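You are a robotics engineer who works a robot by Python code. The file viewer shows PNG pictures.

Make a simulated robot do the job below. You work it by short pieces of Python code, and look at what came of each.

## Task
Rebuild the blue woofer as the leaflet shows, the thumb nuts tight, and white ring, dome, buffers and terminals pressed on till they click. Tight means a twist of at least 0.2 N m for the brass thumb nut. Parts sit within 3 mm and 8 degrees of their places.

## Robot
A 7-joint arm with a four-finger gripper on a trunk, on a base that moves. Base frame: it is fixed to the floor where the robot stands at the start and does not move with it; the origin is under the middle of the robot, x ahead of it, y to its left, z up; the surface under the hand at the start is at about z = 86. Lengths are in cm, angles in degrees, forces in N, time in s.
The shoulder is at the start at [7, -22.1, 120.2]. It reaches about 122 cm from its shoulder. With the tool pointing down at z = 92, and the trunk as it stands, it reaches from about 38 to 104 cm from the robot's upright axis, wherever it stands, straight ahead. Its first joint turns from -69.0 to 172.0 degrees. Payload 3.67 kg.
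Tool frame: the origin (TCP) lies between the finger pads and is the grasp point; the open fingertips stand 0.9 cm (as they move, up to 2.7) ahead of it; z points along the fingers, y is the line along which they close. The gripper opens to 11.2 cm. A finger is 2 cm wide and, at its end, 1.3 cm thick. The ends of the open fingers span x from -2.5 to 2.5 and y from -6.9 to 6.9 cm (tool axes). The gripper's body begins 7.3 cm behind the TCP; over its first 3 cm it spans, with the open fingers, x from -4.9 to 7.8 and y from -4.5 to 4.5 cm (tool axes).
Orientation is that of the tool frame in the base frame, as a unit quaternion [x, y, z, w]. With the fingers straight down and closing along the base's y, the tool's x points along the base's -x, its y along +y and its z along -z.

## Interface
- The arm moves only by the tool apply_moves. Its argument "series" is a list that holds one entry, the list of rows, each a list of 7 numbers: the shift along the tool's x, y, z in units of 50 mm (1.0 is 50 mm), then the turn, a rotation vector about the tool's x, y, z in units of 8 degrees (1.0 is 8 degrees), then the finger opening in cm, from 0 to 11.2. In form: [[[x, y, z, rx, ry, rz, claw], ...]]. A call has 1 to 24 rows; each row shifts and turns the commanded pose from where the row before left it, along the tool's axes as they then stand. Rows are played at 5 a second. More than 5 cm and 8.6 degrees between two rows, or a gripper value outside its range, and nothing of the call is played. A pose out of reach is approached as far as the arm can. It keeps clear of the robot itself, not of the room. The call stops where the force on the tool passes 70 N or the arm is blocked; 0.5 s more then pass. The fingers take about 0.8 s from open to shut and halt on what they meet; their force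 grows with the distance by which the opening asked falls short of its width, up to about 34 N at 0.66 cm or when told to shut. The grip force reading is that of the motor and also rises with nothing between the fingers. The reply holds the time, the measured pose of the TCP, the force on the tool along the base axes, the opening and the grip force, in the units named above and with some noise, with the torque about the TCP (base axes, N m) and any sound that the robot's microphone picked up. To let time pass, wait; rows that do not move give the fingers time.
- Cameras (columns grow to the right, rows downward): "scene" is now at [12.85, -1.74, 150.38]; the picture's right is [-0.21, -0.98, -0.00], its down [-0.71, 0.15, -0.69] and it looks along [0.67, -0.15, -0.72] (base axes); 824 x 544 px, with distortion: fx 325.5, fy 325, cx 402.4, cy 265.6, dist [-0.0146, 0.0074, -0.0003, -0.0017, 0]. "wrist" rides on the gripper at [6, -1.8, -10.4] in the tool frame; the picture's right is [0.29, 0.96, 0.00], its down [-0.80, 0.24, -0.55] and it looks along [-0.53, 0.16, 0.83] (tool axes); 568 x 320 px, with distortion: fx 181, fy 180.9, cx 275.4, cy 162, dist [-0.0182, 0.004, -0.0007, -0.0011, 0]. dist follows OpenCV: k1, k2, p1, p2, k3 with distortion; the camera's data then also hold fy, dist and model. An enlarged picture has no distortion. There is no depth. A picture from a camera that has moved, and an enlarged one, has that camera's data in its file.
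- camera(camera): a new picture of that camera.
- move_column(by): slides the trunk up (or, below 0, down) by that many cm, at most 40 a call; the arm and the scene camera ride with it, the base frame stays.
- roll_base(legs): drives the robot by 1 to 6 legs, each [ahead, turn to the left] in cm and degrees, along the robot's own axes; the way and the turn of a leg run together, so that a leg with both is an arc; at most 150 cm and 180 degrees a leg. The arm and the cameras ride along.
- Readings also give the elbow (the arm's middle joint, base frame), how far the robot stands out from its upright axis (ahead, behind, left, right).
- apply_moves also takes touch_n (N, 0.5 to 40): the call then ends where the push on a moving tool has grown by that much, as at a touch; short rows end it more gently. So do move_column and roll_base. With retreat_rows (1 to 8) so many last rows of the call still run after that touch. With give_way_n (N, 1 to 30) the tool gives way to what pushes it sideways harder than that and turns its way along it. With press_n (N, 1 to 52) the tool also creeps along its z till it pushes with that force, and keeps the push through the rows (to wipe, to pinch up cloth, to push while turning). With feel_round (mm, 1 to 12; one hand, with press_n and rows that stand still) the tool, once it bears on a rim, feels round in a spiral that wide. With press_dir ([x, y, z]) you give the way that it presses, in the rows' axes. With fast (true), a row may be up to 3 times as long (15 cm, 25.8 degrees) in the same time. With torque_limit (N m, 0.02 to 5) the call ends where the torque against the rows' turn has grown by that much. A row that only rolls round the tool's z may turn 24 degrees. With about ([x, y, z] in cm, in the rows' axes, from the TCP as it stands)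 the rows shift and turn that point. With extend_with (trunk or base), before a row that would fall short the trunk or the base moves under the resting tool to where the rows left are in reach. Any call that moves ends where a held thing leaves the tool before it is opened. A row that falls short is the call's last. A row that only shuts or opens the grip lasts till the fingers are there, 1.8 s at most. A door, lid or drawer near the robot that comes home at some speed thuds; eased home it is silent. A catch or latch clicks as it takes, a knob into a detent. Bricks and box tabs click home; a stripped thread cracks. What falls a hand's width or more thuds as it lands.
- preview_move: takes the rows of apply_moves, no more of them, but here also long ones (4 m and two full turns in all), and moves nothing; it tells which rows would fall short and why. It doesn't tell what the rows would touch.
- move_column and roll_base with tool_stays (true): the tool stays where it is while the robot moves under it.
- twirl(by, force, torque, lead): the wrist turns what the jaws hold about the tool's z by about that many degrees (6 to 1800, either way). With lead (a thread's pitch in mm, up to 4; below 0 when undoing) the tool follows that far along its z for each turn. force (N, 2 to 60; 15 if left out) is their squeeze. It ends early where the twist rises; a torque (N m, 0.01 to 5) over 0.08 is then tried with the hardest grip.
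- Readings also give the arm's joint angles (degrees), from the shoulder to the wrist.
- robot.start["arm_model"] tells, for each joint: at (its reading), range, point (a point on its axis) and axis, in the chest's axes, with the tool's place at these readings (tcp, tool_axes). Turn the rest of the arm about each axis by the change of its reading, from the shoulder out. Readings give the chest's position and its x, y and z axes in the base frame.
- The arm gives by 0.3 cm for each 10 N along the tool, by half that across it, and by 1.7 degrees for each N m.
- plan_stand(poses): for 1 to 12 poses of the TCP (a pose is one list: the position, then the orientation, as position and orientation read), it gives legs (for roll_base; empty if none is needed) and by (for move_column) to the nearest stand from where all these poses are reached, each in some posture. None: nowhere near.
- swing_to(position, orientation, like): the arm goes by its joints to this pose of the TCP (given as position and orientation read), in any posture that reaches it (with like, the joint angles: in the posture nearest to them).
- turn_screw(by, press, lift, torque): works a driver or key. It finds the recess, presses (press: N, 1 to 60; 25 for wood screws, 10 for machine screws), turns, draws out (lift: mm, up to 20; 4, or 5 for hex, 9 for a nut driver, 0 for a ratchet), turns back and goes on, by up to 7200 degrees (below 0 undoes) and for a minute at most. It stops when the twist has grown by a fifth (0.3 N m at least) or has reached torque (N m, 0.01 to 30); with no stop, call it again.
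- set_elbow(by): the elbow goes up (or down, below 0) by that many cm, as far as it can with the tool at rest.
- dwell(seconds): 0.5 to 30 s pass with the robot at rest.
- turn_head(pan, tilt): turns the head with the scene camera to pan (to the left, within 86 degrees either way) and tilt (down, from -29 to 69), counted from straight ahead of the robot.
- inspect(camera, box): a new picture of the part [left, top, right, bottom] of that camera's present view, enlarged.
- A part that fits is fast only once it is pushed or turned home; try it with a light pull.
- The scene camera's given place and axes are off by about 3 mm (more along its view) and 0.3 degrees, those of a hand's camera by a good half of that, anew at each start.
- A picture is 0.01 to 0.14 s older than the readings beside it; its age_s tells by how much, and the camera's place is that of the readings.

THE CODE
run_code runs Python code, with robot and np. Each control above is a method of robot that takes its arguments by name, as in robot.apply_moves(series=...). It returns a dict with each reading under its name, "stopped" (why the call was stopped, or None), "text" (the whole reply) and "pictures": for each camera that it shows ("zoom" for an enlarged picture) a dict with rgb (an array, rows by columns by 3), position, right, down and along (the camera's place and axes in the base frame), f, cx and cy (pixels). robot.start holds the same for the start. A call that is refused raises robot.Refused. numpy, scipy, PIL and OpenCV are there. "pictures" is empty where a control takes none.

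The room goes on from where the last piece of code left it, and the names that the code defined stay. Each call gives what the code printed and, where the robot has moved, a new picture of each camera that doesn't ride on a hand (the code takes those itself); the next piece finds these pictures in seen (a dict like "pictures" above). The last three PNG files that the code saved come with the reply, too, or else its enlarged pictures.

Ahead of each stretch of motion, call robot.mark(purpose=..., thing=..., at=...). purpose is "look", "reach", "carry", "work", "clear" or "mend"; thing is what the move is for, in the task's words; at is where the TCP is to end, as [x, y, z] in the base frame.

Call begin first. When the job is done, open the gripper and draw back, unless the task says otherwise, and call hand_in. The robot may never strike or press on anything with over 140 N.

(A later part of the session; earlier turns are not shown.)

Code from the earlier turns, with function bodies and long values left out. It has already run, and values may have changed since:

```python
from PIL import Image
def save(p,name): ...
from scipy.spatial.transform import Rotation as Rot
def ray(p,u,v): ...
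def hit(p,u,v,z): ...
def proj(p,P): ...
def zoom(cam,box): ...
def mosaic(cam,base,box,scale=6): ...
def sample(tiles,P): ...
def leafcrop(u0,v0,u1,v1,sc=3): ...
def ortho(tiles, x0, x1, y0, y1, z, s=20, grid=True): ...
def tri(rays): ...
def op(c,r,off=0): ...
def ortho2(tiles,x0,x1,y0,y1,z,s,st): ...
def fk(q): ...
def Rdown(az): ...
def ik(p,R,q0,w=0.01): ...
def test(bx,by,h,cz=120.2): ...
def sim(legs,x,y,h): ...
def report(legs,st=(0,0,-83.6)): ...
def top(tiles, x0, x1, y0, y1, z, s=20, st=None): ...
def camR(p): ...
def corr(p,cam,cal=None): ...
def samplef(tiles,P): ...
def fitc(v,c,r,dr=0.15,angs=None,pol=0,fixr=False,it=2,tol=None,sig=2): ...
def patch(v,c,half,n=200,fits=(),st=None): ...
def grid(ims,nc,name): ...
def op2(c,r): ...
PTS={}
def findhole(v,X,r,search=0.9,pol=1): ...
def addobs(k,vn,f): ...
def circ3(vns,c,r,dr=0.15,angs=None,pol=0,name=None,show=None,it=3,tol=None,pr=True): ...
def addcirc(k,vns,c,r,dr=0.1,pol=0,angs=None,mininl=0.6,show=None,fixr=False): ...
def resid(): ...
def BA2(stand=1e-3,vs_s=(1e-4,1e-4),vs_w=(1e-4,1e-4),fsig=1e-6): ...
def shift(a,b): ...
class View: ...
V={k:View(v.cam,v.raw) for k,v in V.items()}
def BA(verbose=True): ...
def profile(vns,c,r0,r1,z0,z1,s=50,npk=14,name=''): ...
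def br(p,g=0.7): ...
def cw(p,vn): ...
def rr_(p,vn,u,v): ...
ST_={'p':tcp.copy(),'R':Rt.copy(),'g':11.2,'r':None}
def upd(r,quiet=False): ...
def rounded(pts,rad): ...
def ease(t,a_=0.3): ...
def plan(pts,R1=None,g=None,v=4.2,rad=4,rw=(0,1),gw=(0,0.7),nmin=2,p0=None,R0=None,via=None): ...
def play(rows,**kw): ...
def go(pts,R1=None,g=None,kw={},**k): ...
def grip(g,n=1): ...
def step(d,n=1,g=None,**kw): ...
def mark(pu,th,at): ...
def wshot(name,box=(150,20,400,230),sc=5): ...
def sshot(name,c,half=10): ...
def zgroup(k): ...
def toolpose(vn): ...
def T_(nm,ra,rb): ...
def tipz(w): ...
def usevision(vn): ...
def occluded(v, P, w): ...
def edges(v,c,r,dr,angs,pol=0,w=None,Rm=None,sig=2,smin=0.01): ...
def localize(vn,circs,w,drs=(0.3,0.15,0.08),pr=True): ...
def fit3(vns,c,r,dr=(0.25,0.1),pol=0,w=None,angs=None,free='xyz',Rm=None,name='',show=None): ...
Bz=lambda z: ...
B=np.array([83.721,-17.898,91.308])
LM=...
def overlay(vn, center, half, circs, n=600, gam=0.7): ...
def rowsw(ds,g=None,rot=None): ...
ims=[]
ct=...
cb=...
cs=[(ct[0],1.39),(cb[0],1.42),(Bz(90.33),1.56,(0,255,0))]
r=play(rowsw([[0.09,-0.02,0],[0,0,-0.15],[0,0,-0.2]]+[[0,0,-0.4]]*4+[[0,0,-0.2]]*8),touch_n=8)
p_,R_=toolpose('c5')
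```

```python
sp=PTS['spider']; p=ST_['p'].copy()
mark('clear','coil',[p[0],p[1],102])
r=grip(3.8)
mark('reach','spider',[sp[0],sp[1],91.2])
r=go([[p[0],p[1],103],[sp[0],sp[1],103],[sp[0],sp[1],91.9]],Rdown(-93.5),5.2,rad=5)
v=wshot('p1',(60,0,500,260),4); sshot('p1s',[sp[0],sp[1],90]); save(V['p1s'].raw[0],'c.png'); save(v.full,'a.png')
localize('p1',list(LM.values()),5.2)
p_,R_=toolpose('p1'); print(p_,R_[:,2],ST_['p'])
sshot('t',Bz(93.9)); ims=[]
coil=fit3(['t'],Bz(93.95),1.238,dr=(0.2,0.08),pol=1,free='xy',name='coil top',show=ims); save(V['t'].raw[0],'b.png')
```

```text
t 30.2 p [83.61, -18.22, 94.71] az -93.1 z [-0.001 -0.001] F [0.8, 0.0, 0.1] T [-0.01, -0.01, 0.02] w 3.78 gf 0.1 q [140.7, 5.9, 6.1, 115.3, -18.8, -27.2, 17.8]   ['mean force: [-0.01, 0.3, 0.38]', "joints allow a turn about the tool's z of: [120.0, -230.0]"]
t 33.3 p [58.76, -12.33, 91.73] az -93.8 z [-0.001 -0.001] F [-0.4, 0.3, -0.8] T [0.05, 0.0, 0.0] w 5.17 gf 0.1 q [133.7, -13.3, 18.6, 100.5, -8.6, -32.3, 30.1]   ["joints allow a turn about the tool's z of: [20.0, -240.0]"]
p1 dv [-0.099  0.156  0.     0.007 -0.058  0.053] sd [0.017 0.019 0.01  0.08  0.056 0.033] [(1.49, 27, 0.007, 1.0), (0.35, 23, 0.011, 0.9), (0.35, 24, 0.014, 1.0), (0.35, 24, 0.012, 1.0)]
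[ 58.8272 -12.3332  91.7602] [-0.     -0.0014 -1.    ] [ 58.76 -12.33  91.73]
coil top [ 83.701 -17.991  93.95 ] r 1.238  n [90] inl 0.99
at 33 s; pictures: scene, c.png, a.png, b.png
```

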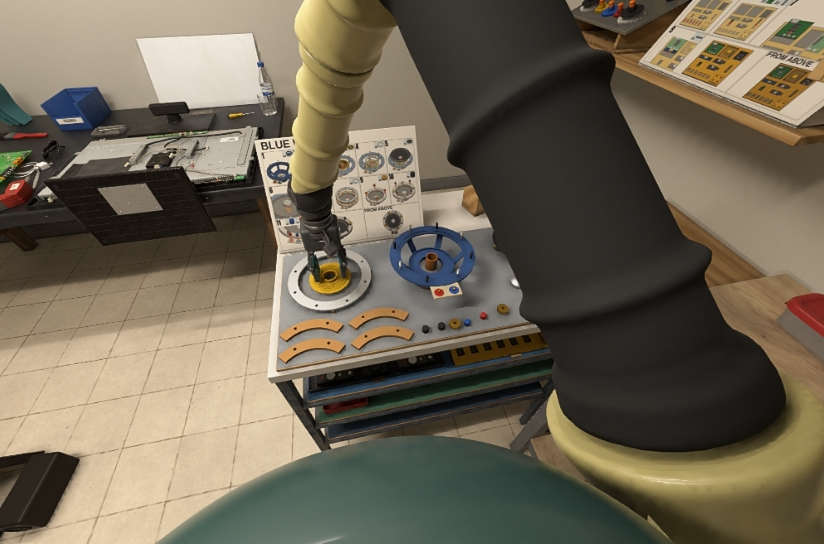

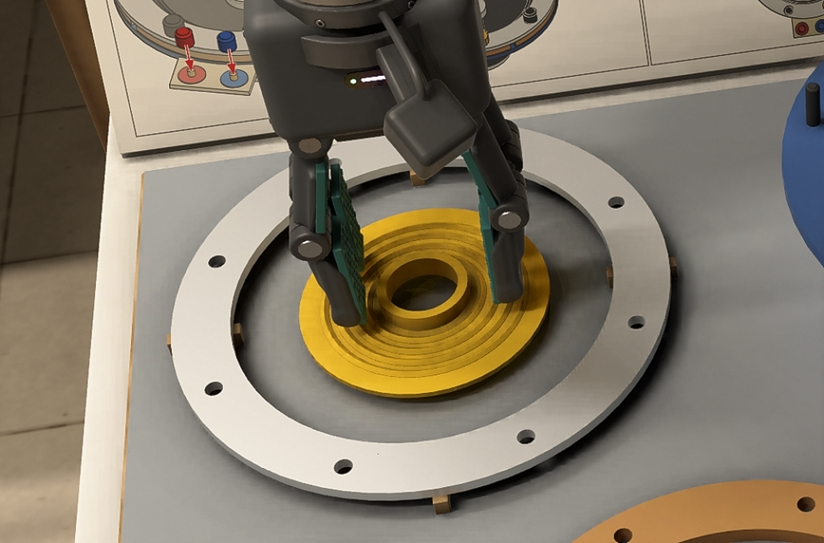

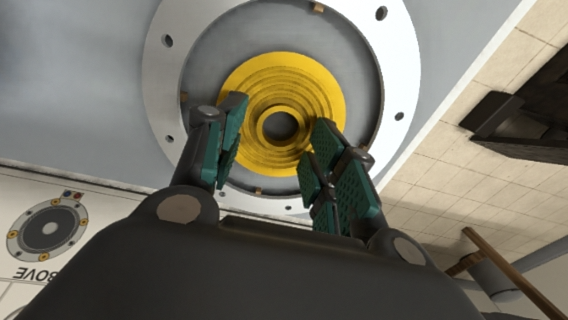

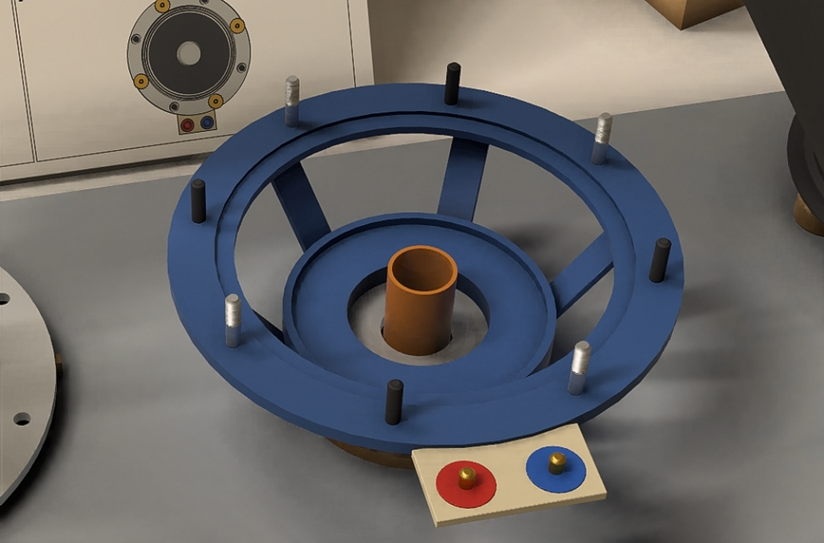

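```python
gc=np.mean([PTS['h%d'%i] for i in range(1,9)],0)
for nm,c_,r_ in [('gin',gc,8.0),('gout',gc,10.39),('spout',[sp[0],sp[1],88.28],5.24),('collar',sp,1.9)]:
    f=fit3(['s0','s3','w3','w0'],c_,r_,dr=(0.08,0.06),free='xyzr',w=11.2,name=nm); LM[nm]=(f[0],f[1],0)
localize('p1',list(LM.values()),5.2)
def play(rows,**kw):
    rows=[[float(x) for x in r_] for r_ in rows]; k=int(np.ceil(len(rows)/24)); sz=int(np.ceil(len(rows)/k))
    for i in range(0,len(rows),sz):
        p,R=ST_['p'].copy(),ST_['R'].copy()
        for q in rows[i:i+sz]:
            p=p+R@np.array(q[:3])*5; R=R@Rot.from_rotvec(np.radians(np.array(q[3:6])*8)).as_matrix()
        r=robot.apply_moves(series=[rows[i:i+sz]],**kw); ST_['g']=rows[i:i+sz][-1][6]; upd(r)
        if r['stopped']: break
        if not any(k_ in kw for k_ in('press_n','give_way_n','about')) and np.linalg.norm(ST_['p']-p)<0.6:
            ST_['p']=p+0.3*(ST_['p']-p); ST_['R']=Rot.from_rotvec(0.3*Rot.from_matrix(ST_['R']@R.T).as_rotvec()).as_matrix()@R
    return r
def upd(r,quiet=False):
    ST_['p']=np.array(r['position'],float); ST_['R']=Rot.from_quat(r['orientation']).as_matrix(); ST_['r']=r
    x=ST_['R'][:,0]; z=ST_['R'][:,2]
    extra=[l for l in r['text'].split('\n') if not l.startswith(('t:','position','orientation','wrist_force','torque:','grip_width','grasp_force','joint angles','elbow','trunk travel','robot x','stands out','chest','head pan','joints allow'))]
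    if not quiet: print('t',r['t'],'p',r['position'],'az %.1f'%np.degrees(np.arctan2(x[1],x[0])),'z',z[:2].round(3),'F',r['wrist_force'],'T',r['torque'],'w',r['grip_width'],'gf',r['grasp_force'],'q',r['joint angles'],extra)
    return r
usevision('p1')
r=go([[sp[0],sp[1],91.7],[sp[0],sp[1],91.2]],Rdown(-93.5),4.9,v=0.45,rad=0.3)
v=wshot('p2',(60,0,500,260),4); localize('p2',list(LM.values()),4.9); usevision('p2'); print(ST_['p'],ST_['p']-sp)
```

```text
gin [ 58.511 -12.83   88.625] r 7.980  n [79, 90, 90, 90] inl 0.98
gout [ 58.508 -12.828  88.623] r 10.394  n [89, 88, 90, 90] inl 0.99
spout [ 58.51  -12.827  88.272] r 5.249  n [90, 90, 90, 90] inl 0.98
collar [ 58.509 -12.825  89.071] r 1.905  n [90, 90, 90, 90] inl 0.96
p1 dv [-0.107  0.148  0.012 -0.014 -0.02   0.066] sd [0.009 0.01  0.004 0.036 0.029 0.027] [(1.49, 27, 0.006, 1.0), (0.35, 23, 0.017, 0.8), (0.35, 24, 0.014, 1.0), (0.35, 24, 0.013, 1.0), (np.float64(7.98), 52, 0.006, 1.0), (np.float64(10.39), 39, -0.001, 1.0), (np.float64(5.25), 51, -0.003, 1.0), (np.float64(1.91), 34, -0.004, 1.0)]
vision-reading [0.066 0.001 0.018] [ 0.01 -0.04  0.1 ]
t 34.2 p [58.43, -12.85, 91.34] az -93.6 z [0.    0.008] F [0.9, 0.2, -0.3] T [0.01, 0.03, -0.03] w 4.87 gf 0.1 q [133.9, -13.9, 18.7, 101.3, -8.5, -31.0, 30.6] []
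p2 dv [ 0.077 -0.103 -0.093 -0.049  0.016  0.056] sd [0.009 0.011 0.003 0.04  0.029 0.025] [(1.49, 27, 0.005, 1.0), (0.35, 24, 0.018, 0.8), (0.35, 24, 0.014, 1.0), (0.35, 24, 0.012, 1.0), (np.float64(7.98), 58, 0.005, 0.9), (np.float64(10.39), 40, -0.001, 1.0), (np.float64(5.25), 48, -0.003, 1.0), (np.float64(1.91), 35, -0.004, 0.9)]
vision-reading [ 0.015 -0.007  0.068] [ 0.23 -0.06 -0.18]
[ 58.5003 -12.8402  91.3098] [-0.009  -0.014   2.2358]
at 34 s; pictures: scene, 333_zoom.png, 334_zoom.png, 335_zoom.png
```

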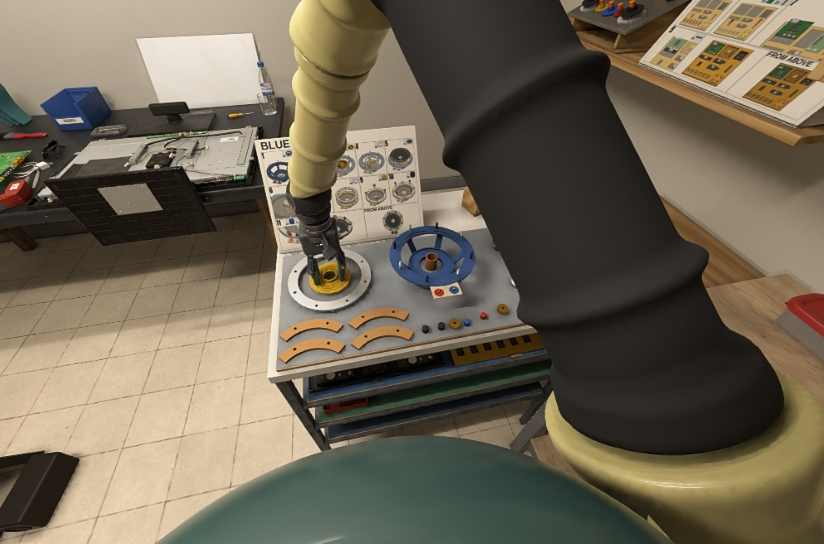

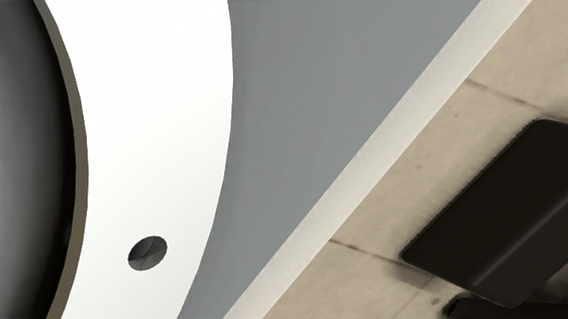

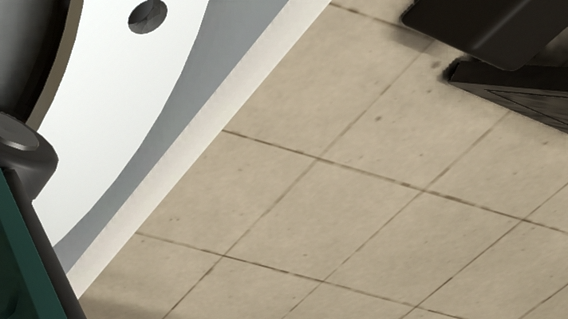

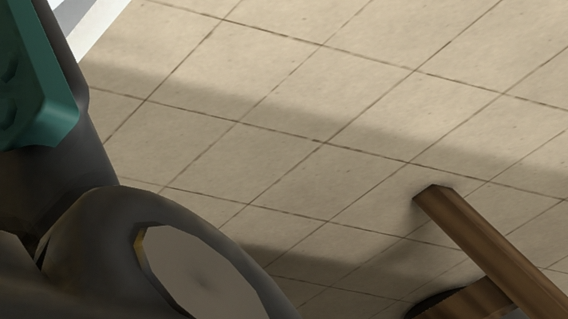

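```python
r=play(rowsw([[0,0,-0.18]],g=4.4)+[[0,0,0,0,0,0,3.2]])
v=wshot('p3',(60,0,500,260),4); localize('p3',list(LM.values()),3.7); usevision('p3'); print(ST_['p'],ST_['p']-sp)
sshot('p3s',[sp[0],sp[1],90]); save(zoom('wrist',[200,60,370,180]),'a.png'); save(zoom('scene',[305,255,360,295]),'b.png')
```

```text
t 35.0 p [58.48, -12.96, 91.09] az -93.6 z [0.    0.008] F [-0.3, 0.8, 0.7] T [0.03, 0.01, 0.04] w 3.51 gf 13.3 q [133.9, -14.0, 18.6, 101.4, -8.5, -30.9, 30.6] []
p3 dv [-0.126  0.069  0.024  0.247  0.04   0.074] sd [0.011 0.016 0.006 0.066 0.033 0.024] [(1.49, 24, 0.007, 1.0), (0.35, 12, 0.004, 0.9), (0.35, 24, 0.007, 0.7), (0.35, 24, 0.012, 0.9), (0.35, 24, 0.012, 0.8), (np.float64(7.98), 62, -0.003, 1.0), (np.float64(10.39), 43, -0.002, 1.0), (np.float64(5.25), 47, 0.01, 0.9), (np.float64(1.91), 22, 0.009, 0.7)]
vision-reading [0.002 0.016 0.139] [-0.18  0.07  0.06]
[ 58.4959 -12.8604  91.2564] [-0.0133 -0.0342  2.1824]
at 35 s; pictures: scene, a.png, b.png
```

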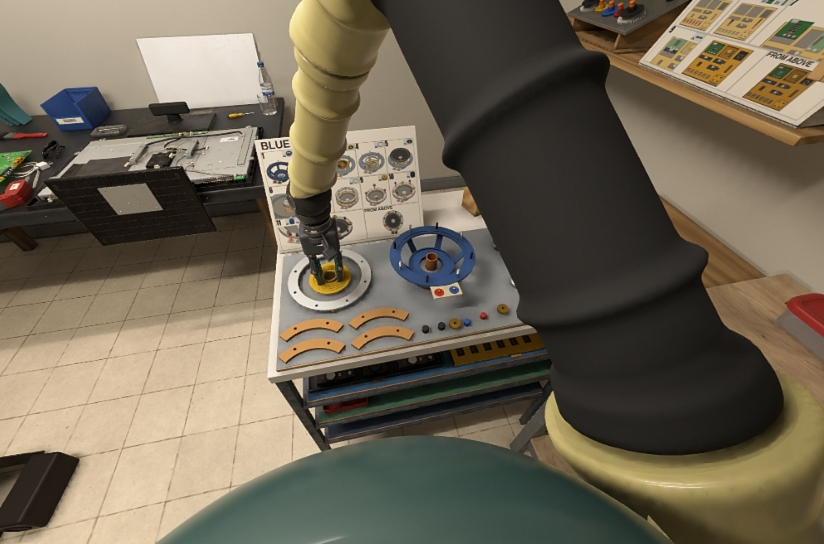

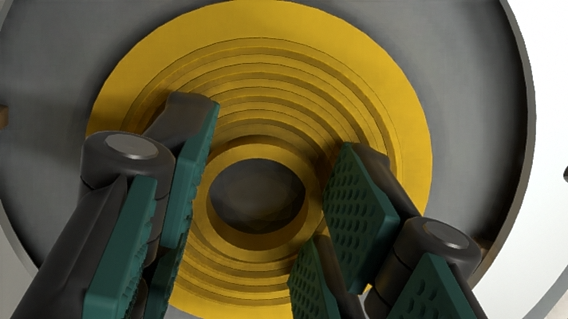

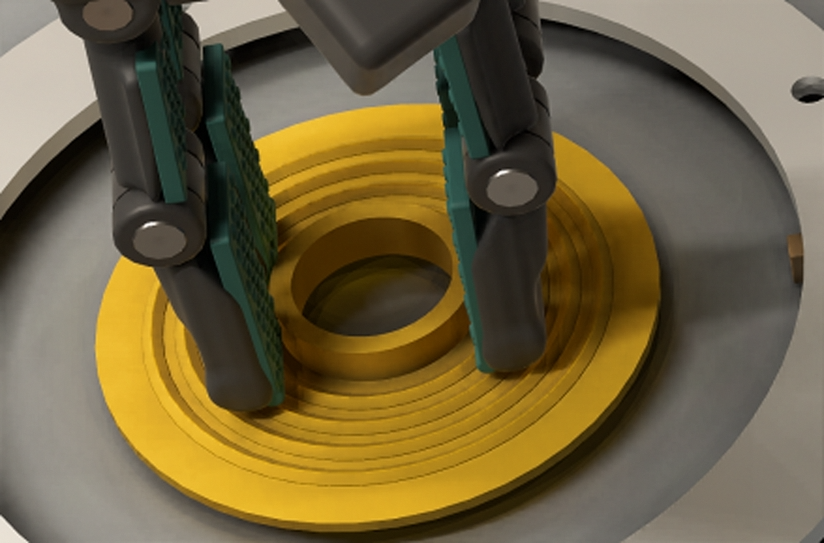

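```python
p=ST_['p'].copy()
mark('carry','spider',[B[0],B[1],94.4])
r=go([[p[0],p[1],104],[B[0],B[1],104],[B[0],B[1],98.5]],Rdown(-93.5),rad=[7,4.5],v=3.8)
v=wshot('p4',(60,0,500,260),4); sshot('p4s',[B[0],B[1],95])
LMb=lambda *ex:[x for k,x in LM.items() if k not in ex]
for k in ('spider','spout','collar'): LM.pop(k)
localize('p4',LMb('bore','cupin','cupout'),3.5); usevision('p4'); p_,R_=ST_['p'],ST_['R']; print(p_,R_[:,2])
ims=[]
f1=fit3(['p4','p4s'],p_+[0,0,-2.18],1.488,dr=(0.2,0.07),pol=1,w=3.3,name='collar in',show=ims)
f2=fit3(['p4','p4s'],p_+[0,0,-2.98],5.249,dr=(0.2,0.07),w=3.5,free='xyzt',name='rim',show=ims)
grid(ims,4,'a.png'); save(V['p4s'].raw[0],'b.png'); save(v.full,'c.png')
```

```text
t 38.4 p [83.59, -17.93, 98.64] az -93.8 z [0. 0.] F [1.1, -0.4, -1.1] T [-0.03, -0.02, 0.02] w 3.51 gf 12.2 q [144.5, 6.4, 6.6, 115.5, -18.0, -30.6, 17.8] []
p4 dv [-0.101  0.031 -0.076 -0.     0.01  -0.008] sd [0.003 0.004 0.002 0.01  0.005 0.005] [(10.37, 45, 0.005, 0.9), (8.47, 55, 0.001, 1.0), (7.67, 65, -0.003, 0.6), (1.5, 21, -0.011, 0.7), (8.38, 55, -0.01, 0.5), (0.34, 24, -0.05, 0.3), (0.35, 24, 0.004, 1.0), (0.35, 24, 0.001, 1.0), (0.34, 24, 0.006, 1.0), (0.35, 24, -0.029, 0.4), (0.34, 11, -0.03, 0.5), (0.35, 24, -0.02, 0.6), (0.35, 24, -0.004, 0.8), (0.34, 24, 0.004, 1.0), (np.float64(7.98), 81, 0.0, 1.0), (np.float64(10.39), 70, 0.001, 0.8)]
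vision-reading [-0.059 -0.036 -0.008] [ 0.1   0.04 -0.09]
[ 83.6223 -17.9432  98.534 ] [-0.0006  0.0017 -1.    ]
collar in [ 83.631 -17.941  96.372] r 1.488  n [72, 85] inl 0.75
rim [ 83.612 -17.941  95.444] r 5.249 ('n', array([-0.0086, -0.0136,  0.9999])) n [44, 88] inl 0.67
at 38 s; pictures: scene, a.png, b.png, c.png
```

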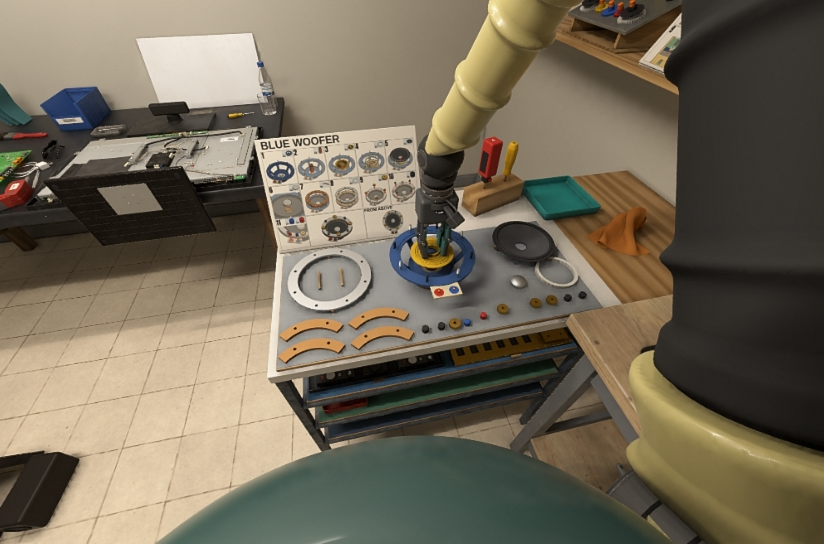

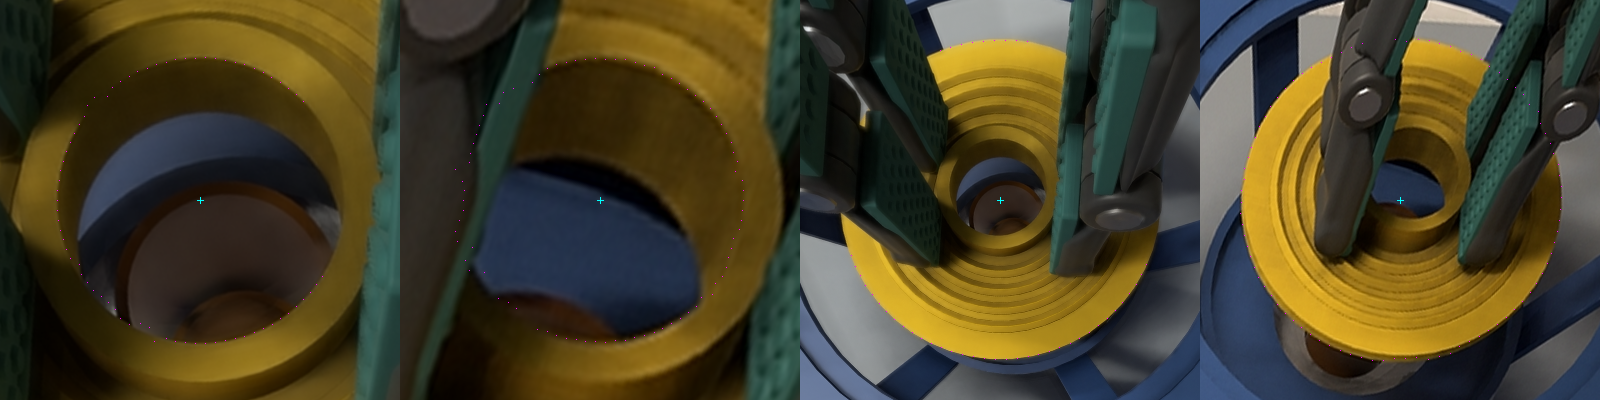

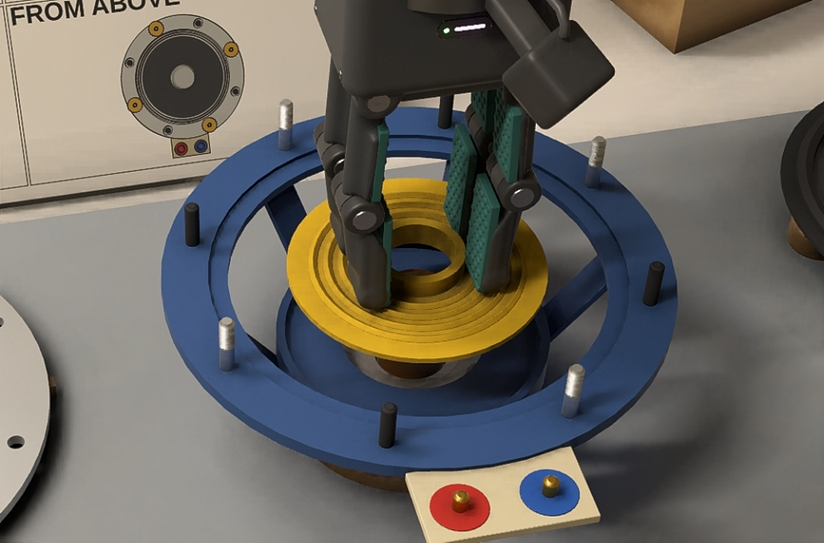

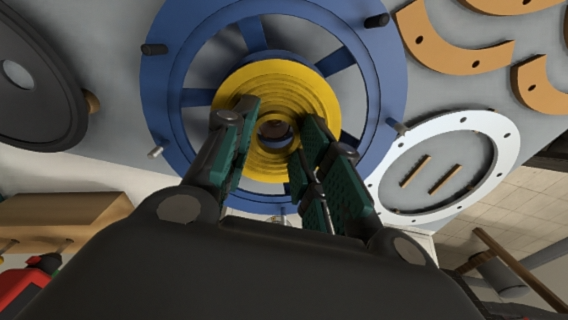

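```python
ims=[]
coil=fit3(['t','p4'],Bz(93.9),1.238,dr=(0.12,0.06),pol=1,angs={'t':None,'p4':np.arange(20,150,3)},name='coil top',show=ims); grid(ims,2,'a.png')
r=play(rowsw([[0.06,0.02,-0.25],[0.05,0.02,-0.4],[0,0,-0.45]]+[[0,0,-0.3]]*2+[[0,0,-0.45]]*3+[[0,0,-0.3]]),touch_n=4)
def meas_spider(n):
    v=wshot(n,(60,0,500,260),4); sshot(n+'s',[B[0],B[1],93])
    localize(n,LMb('bore','cupin','cupout'),3.5,pr=False); usevision(n); p_,R_=ST_['p'],ST_['R']; print(p_,R_[:,2])
    f1=fit3([n,n+'s'],p_+[0,0,-2.16],1.905,dr=(0.12,0.07),pol=-1,w=3.3,name='collar out')
    f2=fit3([n,n+'s'],p_+[0,0,-2.98],5.249,dr=(0.15,0.07),w=3.5,pol=-1,free='xyzt',name='rim',angs={n:None,n+'s':np.arange(-30,160,3)}); print('err',f2[0]-B)
    save(V[n+'s'].raw[0],'b.png'); save(zoom('wrist',[170,20,390,190]),'c.png')
meas_spider('p5')
```

```text
coil top [ 83.823 -17.693  93.632] r 1.238  n [90, 44] inl 0.87
t 40.6 p [83.7, -17.96, 95.03] az -93.8 z [-0.001  0.001] F [-0.1, -0.5, -0.8] T [0.0, 0.0, 0.02] w 3.51 gf 13.2 q [141.2, 5.8, 6.0, 115.4, -18.2, -27.3, 17.9] []
vision-reading [ 0.026 -0.015 -0.018] [-0.06  0.04  0.04]
[ 83.749  -17.9348  95.1193] [-0.0016  0.0006 -1.    ]
collar out [ 83.736 -17.923  92.906] r 1.905  n [46, 77] inl 0.54
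rim [ 83.762 -17.932  92.147] r 5.249 ('n', array([0.0035, 0.0073, 1.    ])) n [43, 58] inl 0.87
err [ 0.0411 -0.0337  0.8391]
at 41 s; pictures: scene, a.png, b.png, c.png
```

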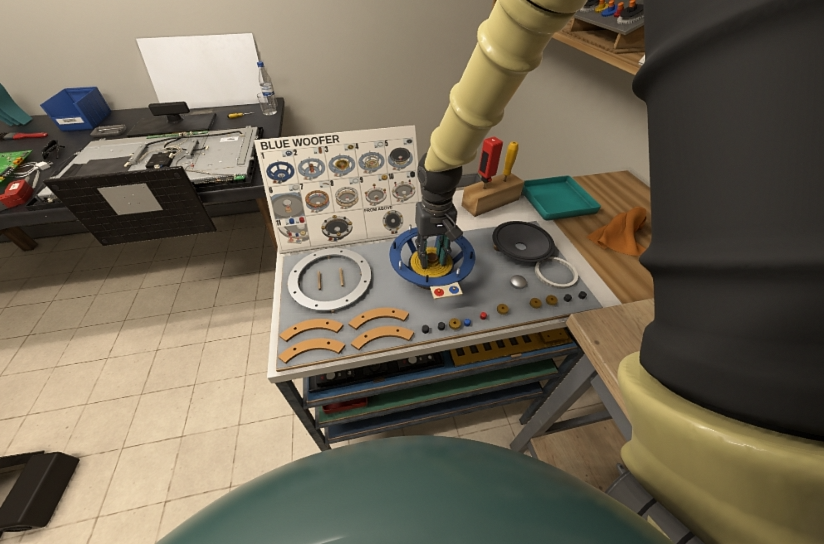

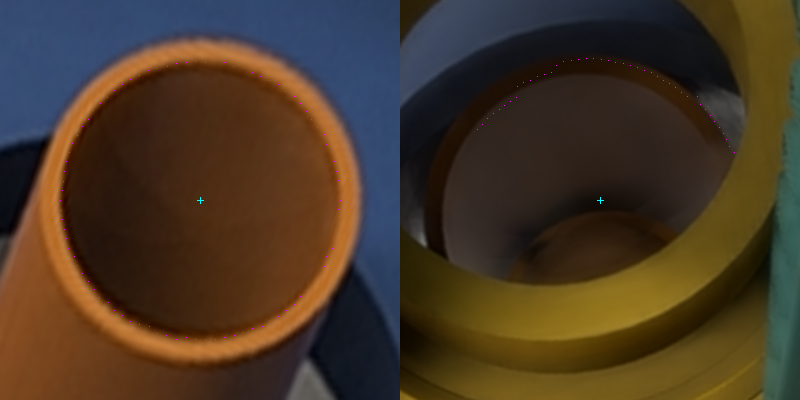

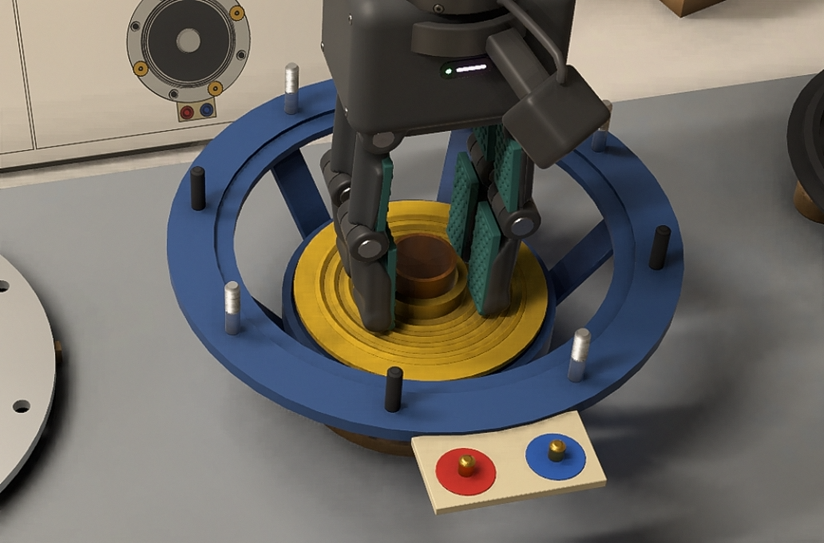

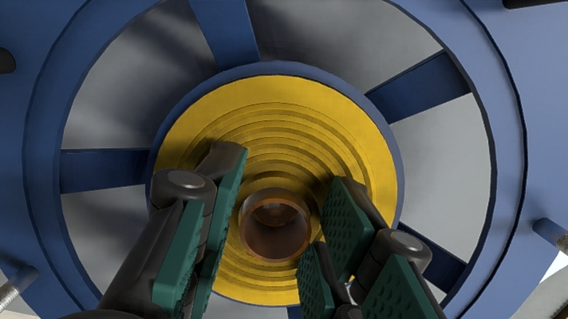

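```python
r=play(rowsw([[-0.03,0.03,-0.2]]+[[0,0,-0.15]]*7),touch_n=4)
meas_spider('p6')
```

```text
t 42.4 p [83.7, -17.82, 94.53] az -93.8 z [0.    0.003] F [0.7, 0.0, 0.7] T [0.02, -0.04, 0.04] w 3.51 gf 12.6 q [140.6, 5.6, 5.9, 115.2, -18.2, -26.8, 17.9] ["stopped in row 6: the force on the tool changed by as much as was asked; the commanded pose now lies on the row's line, as far along as the tool got"]
vision-reading [ 0.019 -0.007 -0.003] [-0.15  0.06  0.14]
[ 83.7186 -17.8271  94.5271] [-0.0009  0.0003 -1.    ]
collar out [ 83.692 -17.812  92.302] r 1.905  n [46, 73] inl 0.56
rim [ 83.729 -17.818  91.565] r 5.249 ('n', array([0.0012, 0.001 , 1.    ])) n [43, 59] inl 0.85
err [0.0078 0.0797 0.2568]
at 42 s; pictures: scene, b.png, c.png
```

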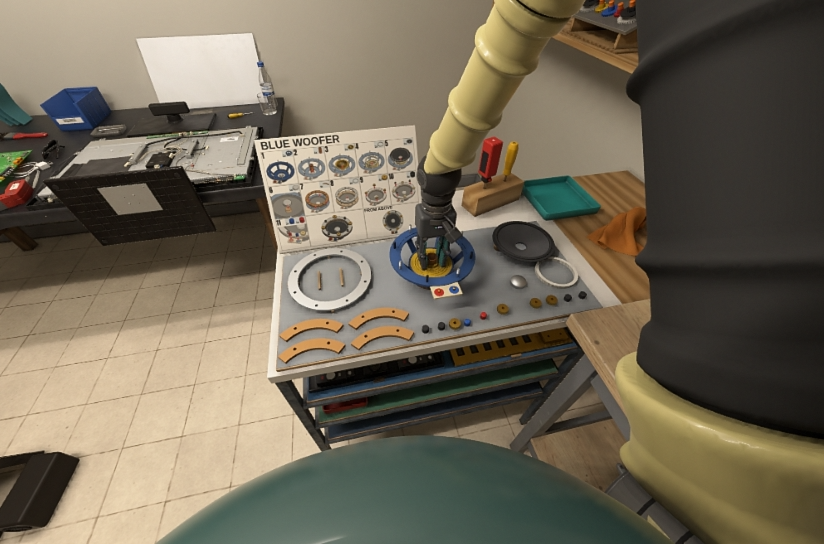

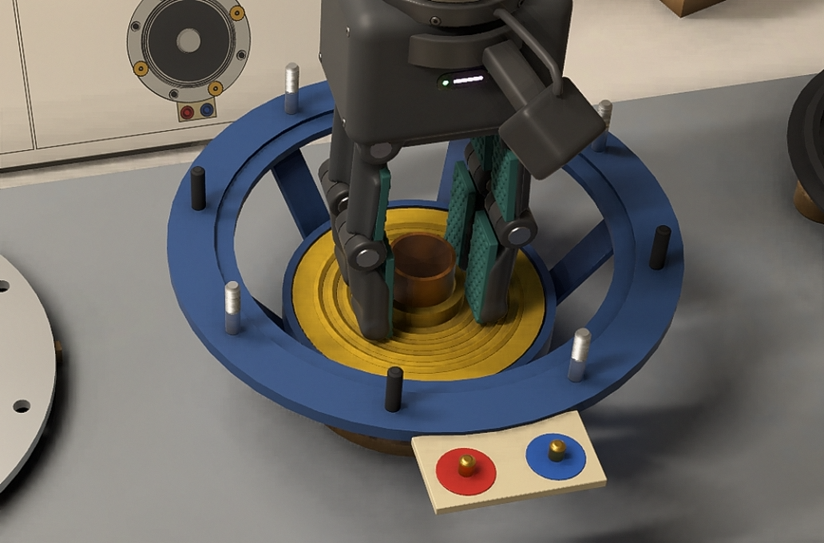

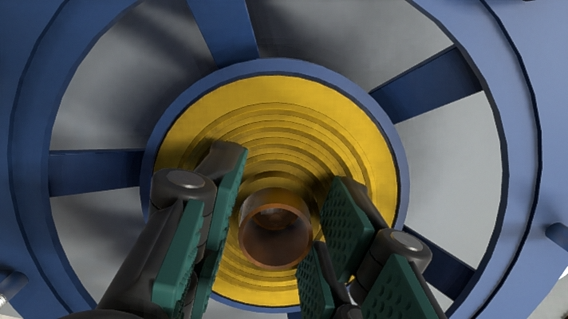

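```python
ims=[]
wr=fit3(['s3','c1'],[115.4,-26.35,88.3],4.47,dr=(0.2,0.08),free='xyzr',name='ring in',show=ims,w=4.5)
wo=fit3(['s3','c1'],wr[0],5.24,dr=(0.15,0.08),free='xyzr',name='ring out',show=ims,w=4.5)
grid(ims,4,'a.png')
profile(['s3','c1'],wr[0],4,5.8,86.9,88.9,name='ring',npk=6)
dm=fit3(['s3','c1'],[104.25,-26.9,88.2],2.05,dr=(0.3,0.1),free='xyzr',name='dome',w=4.5)
im=profile(['s3','c1','w3'],dm[0],0.5,2.8,86.9,89.6,name='dome',npk=6)
Image.fromarray(np.hstack([overlay('s3',dm[0],3,[(dm[0],dm[1])],500),overlay('c1',dm[0],3,[(dm[0],dm[1])],500),overlay('w3',dm[0],3,[(dm[0],dm[1])],500)])).save('b.png')
Image.fromarray(np.hstack([top(V['c3'].t,B[0]-9,B[0]+9,B[1]-9,B[1]+9,92.7,40,2),top(V['s3'].t,B[0]-9,B[0]+9,B[1]-9,B[1]+9,92.7,40,2)])).save('c.png')
```

```text
ring in [115.448 -26.274  88.212] r 4.481  n [90, 90] inl 0.87
ring out [115.458 -26.278  88.2  ] r 5.243  n [86, 77] inl 0.74
ring [(4.04, 87.74, 0.19), (4.22, 87.92, 0.19), (4.42, 87.38, 0.19), (4.46, 88.22, 0.29), (5.24, 88.2, 0.25), (5.26, 87.36, 0.19)]
dome [104.208 -26.688  88.263] r 1.966  n [90, 52] inl 0.60
dome [(1.96, 87.58, 0.14), (1.96, 88.26, 0.22), (2.0, 87.32, 0.15), (2.04, 88.68, 0.14), (2.22, 87.6, 0.16), (2.34, 87.78, 0.15)]
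at 42 s; pictures: a.png, b.png, c.png
```

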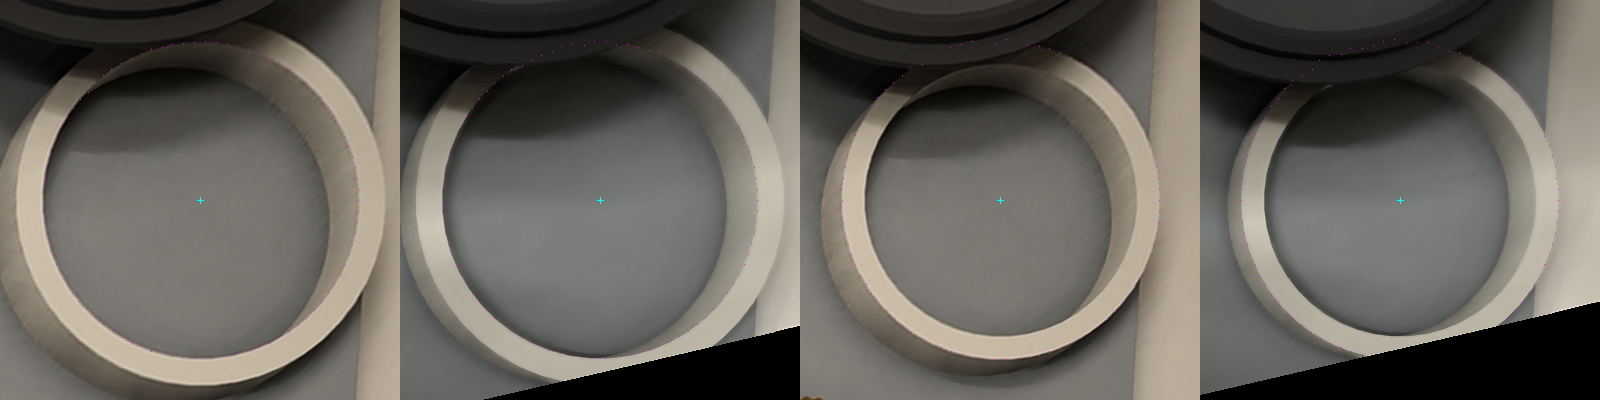

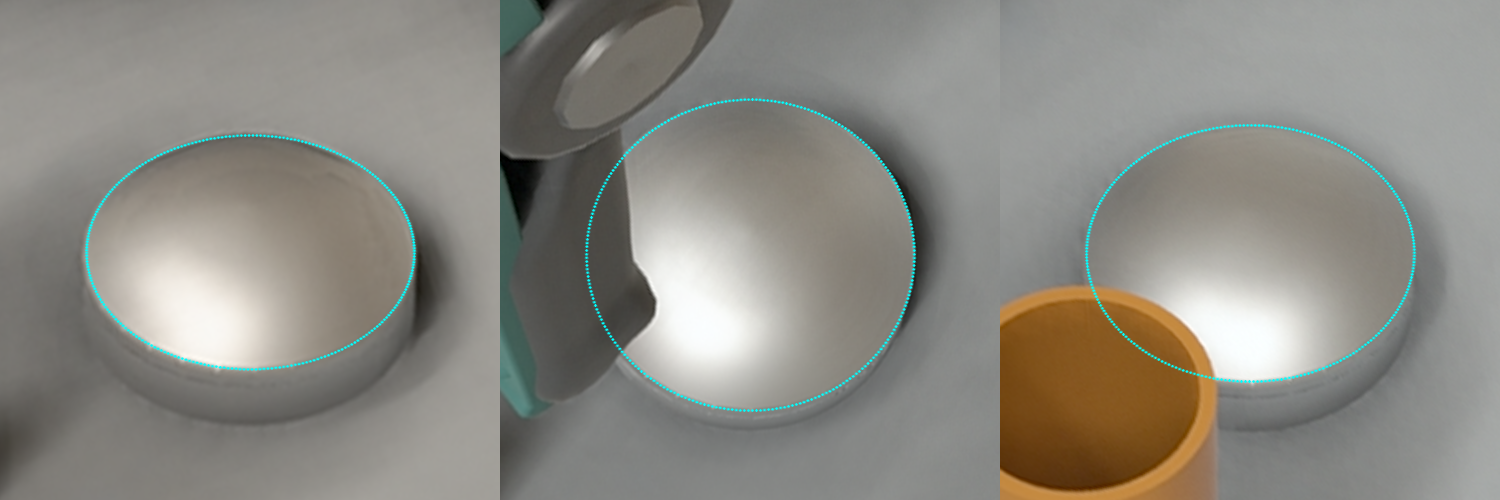

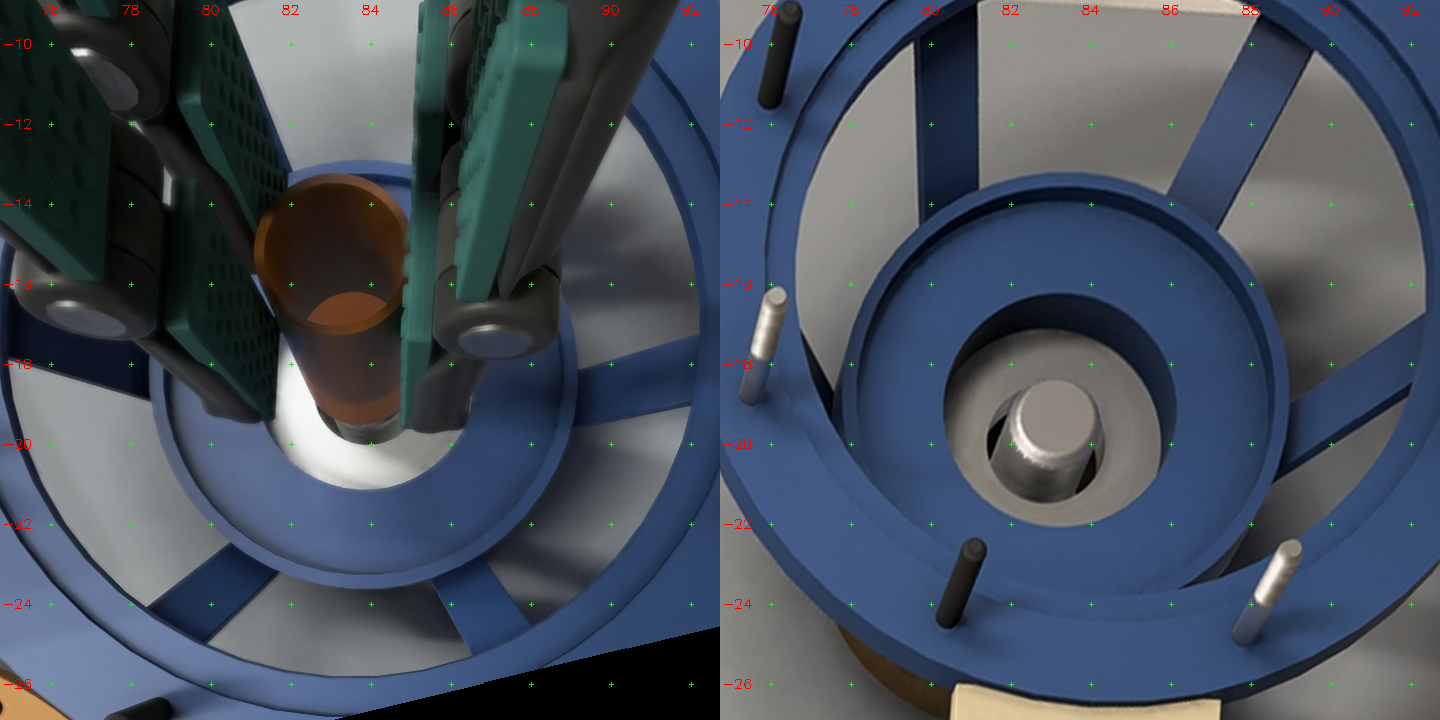

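```python
W=wr[0].copy(); W[:2]=(wr[0][:2]+wo[0][:2])/2; LM['win']=(W,4.481,0); LM['wout']=(W,5.245,0); DM=dm[0].copy(); LM['dome']=(DM,1.966,0)
p=ST_['p'].copy()
mark('clear','spider',[p[0],p[1],102])
r=grip(4.6)
mark('reach','white ring',[W[0],W[1],88.9])
r=go([[p[0],p[1],102.5],[W[0],W[1],102.5],[W[0],W[1],90.2]],Rdown(-63.5),11.2,rad=[4.5,8],rw=(0.15,0.85),gw=(0.3,0.75))
v=wshot('r1',(30,0,540,260),4); sshot('r1s',W); save(V['r1s'].raw[0],'b.png'); save(v.full,'a.png')
localize('r1',LMb(),11.2); usevision('r1'); print(ST_['p']-W,ST_['R'][:,2])
sshot('t',Bz(92)); save(V['t'].raw[0],'c.png')
```

```text
t 42.9 p [83.7, -17.85, 94.46] az -93.8 z [0. 0.] F [0.4, 0.4, -0.5] T [-0.01, -0.01, 0.01] w 4.58 gf 0.0 q [140.5, 5.5, 6.0, 115.1, -18.2, -26.8, 17.9] ['mean force: [-0.1, 0.06, 0.12]']
t 46.6 p [115.49, -26.15, 90.21] az -63.2 z [ 0.002 -0.004] F [0.6, -0.4, 0.7] T [0.03, -0.03, -0.01] w 11.2 gf 0.1 q [145.6, 36.1, -12.4, 112.2, -43.9, -30.9, -22.9] []
r1 dv [-0.001 -0.008  0.008 -0.037 -0.106 -0.011] sd [0.006 0.008 0.004 0.03  0.019 0.011] [(8.38, 8, -0.004, 1.0), (0.33, 24, -0.023, 0.6), (0.33, 24, -0.005, 1.0), (0.33, 24, -0.001, 1.0), (4.48, 78, 0.003, 1.0), (5.25, 85, -0.003, 0.8)]
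vision-reading [0.032 0.067 0.097] [-0.08 -0.09  0.27]
[0.0434 0.1051 2.0879] [ 0.0023 -0.0025 -1.    ]
at 47 s; pictures: scene, b.png, a.png, c.png
```

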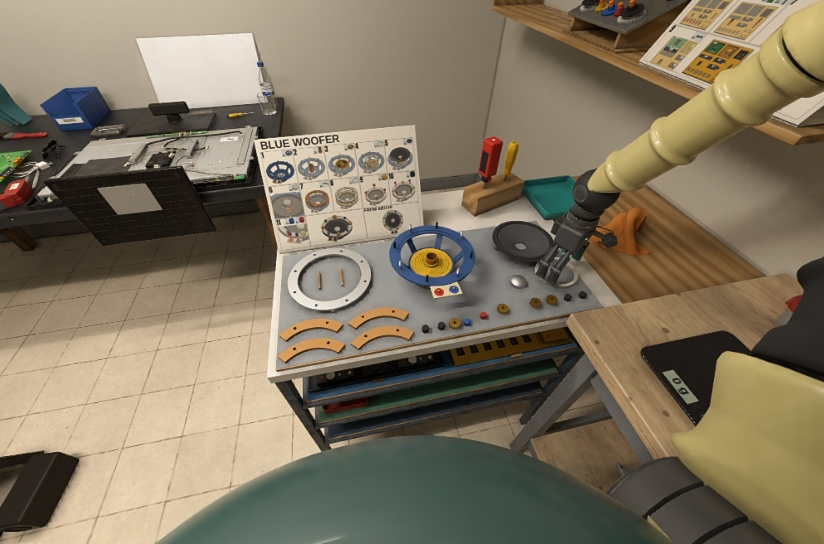

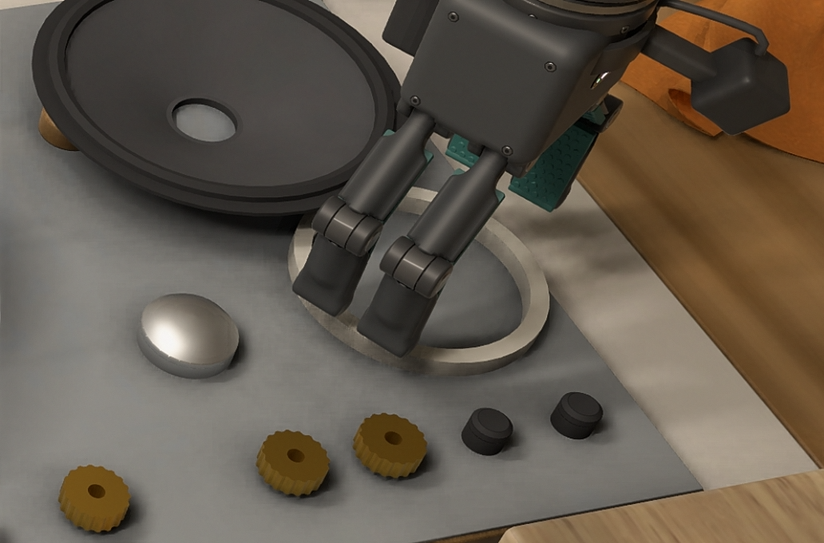

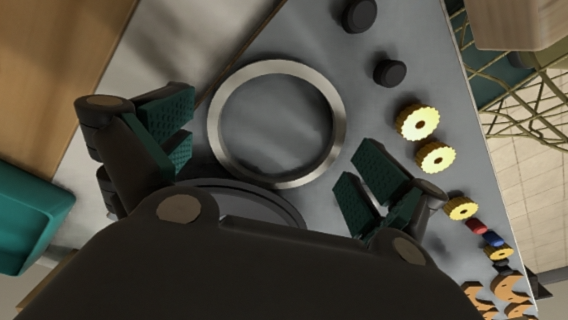

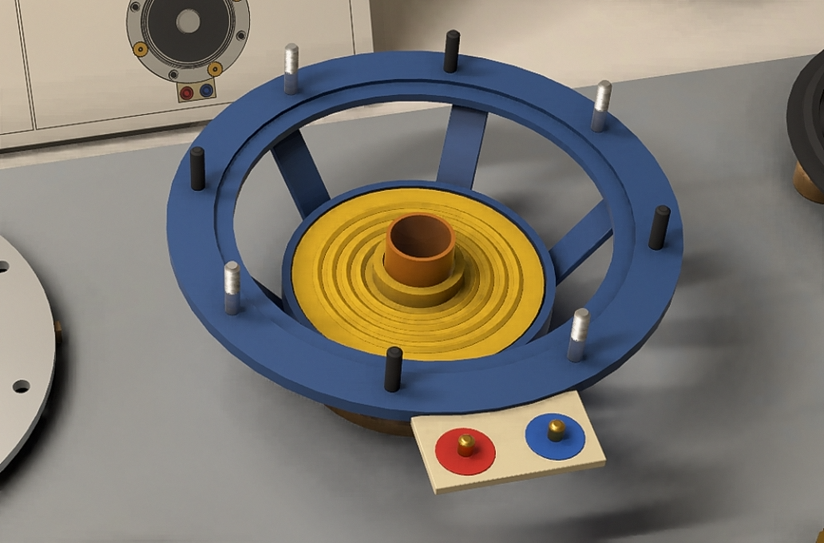

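```python
ims=[]
for k in ('buf3','buf4'):
    X=PTS[k]+[0,0.12,0]; f=fit3(['r1','s3'],X,0.57,dr=(0.15,0.06),pol=-1,free='xyzr',name=k,show=ims); PTS[k]=f[0]
grid(ims,4,'b.png')
r=go([[W[0],W[1],88.92]],Rdown(-63.5),v=0.6)
v=wshot('r2',(30,0,540,260),4); localize('r2',LMb(),11.2,pr=False); usevision('r2'); print(ST_['p']-W,ST_['R'][:,2])
r=grip(9.6)
save(zoom('wrist',[150,40,420,220]),'a.png'); save(zoom('scene',[525,245,595,295]),'c.png')
```

```text
buf3 [113.22  -34.539  88.614] r 0.569  n [90, 88] inl 0.88
buf4 [117.203 -34.787  88.616] r 0.569  n [84, 85] inl 0.86
t 47.7 p [115.42, -26.37, 88.84] az -63.6 z [-0.001 -0.002] F [0.6, 0.3, -1.0] T [0.01, 0.02, 0.0] w 11.2 gf 0.1 q [143.9, 36.7, -11.9, 112.1, -45.6, -29.7, -21.0] []
vision-reading [-0.053  0.069 -0.113] [-0.11 -0.09 -0.09]
[-0.0632  0.0408  0.5706] [ 0.0013 -0.0024 -1.    ]
t 48.3 p [115.55, -26.26, 88.72] az -63.6 z [-0.001 -0.002] F [-0.7, -1.2, 0.2] T [-0.01, -0.05, -0.01] w 10.45 gf 25.3 q [143.9, 36.7, -11.9, 112.1, -45.6, -29.7, -21.0] ['mean force: [-0.08, 0.31, 0.32]']
at 48 s; pictures: scene, b.png, a.png, c.png
```

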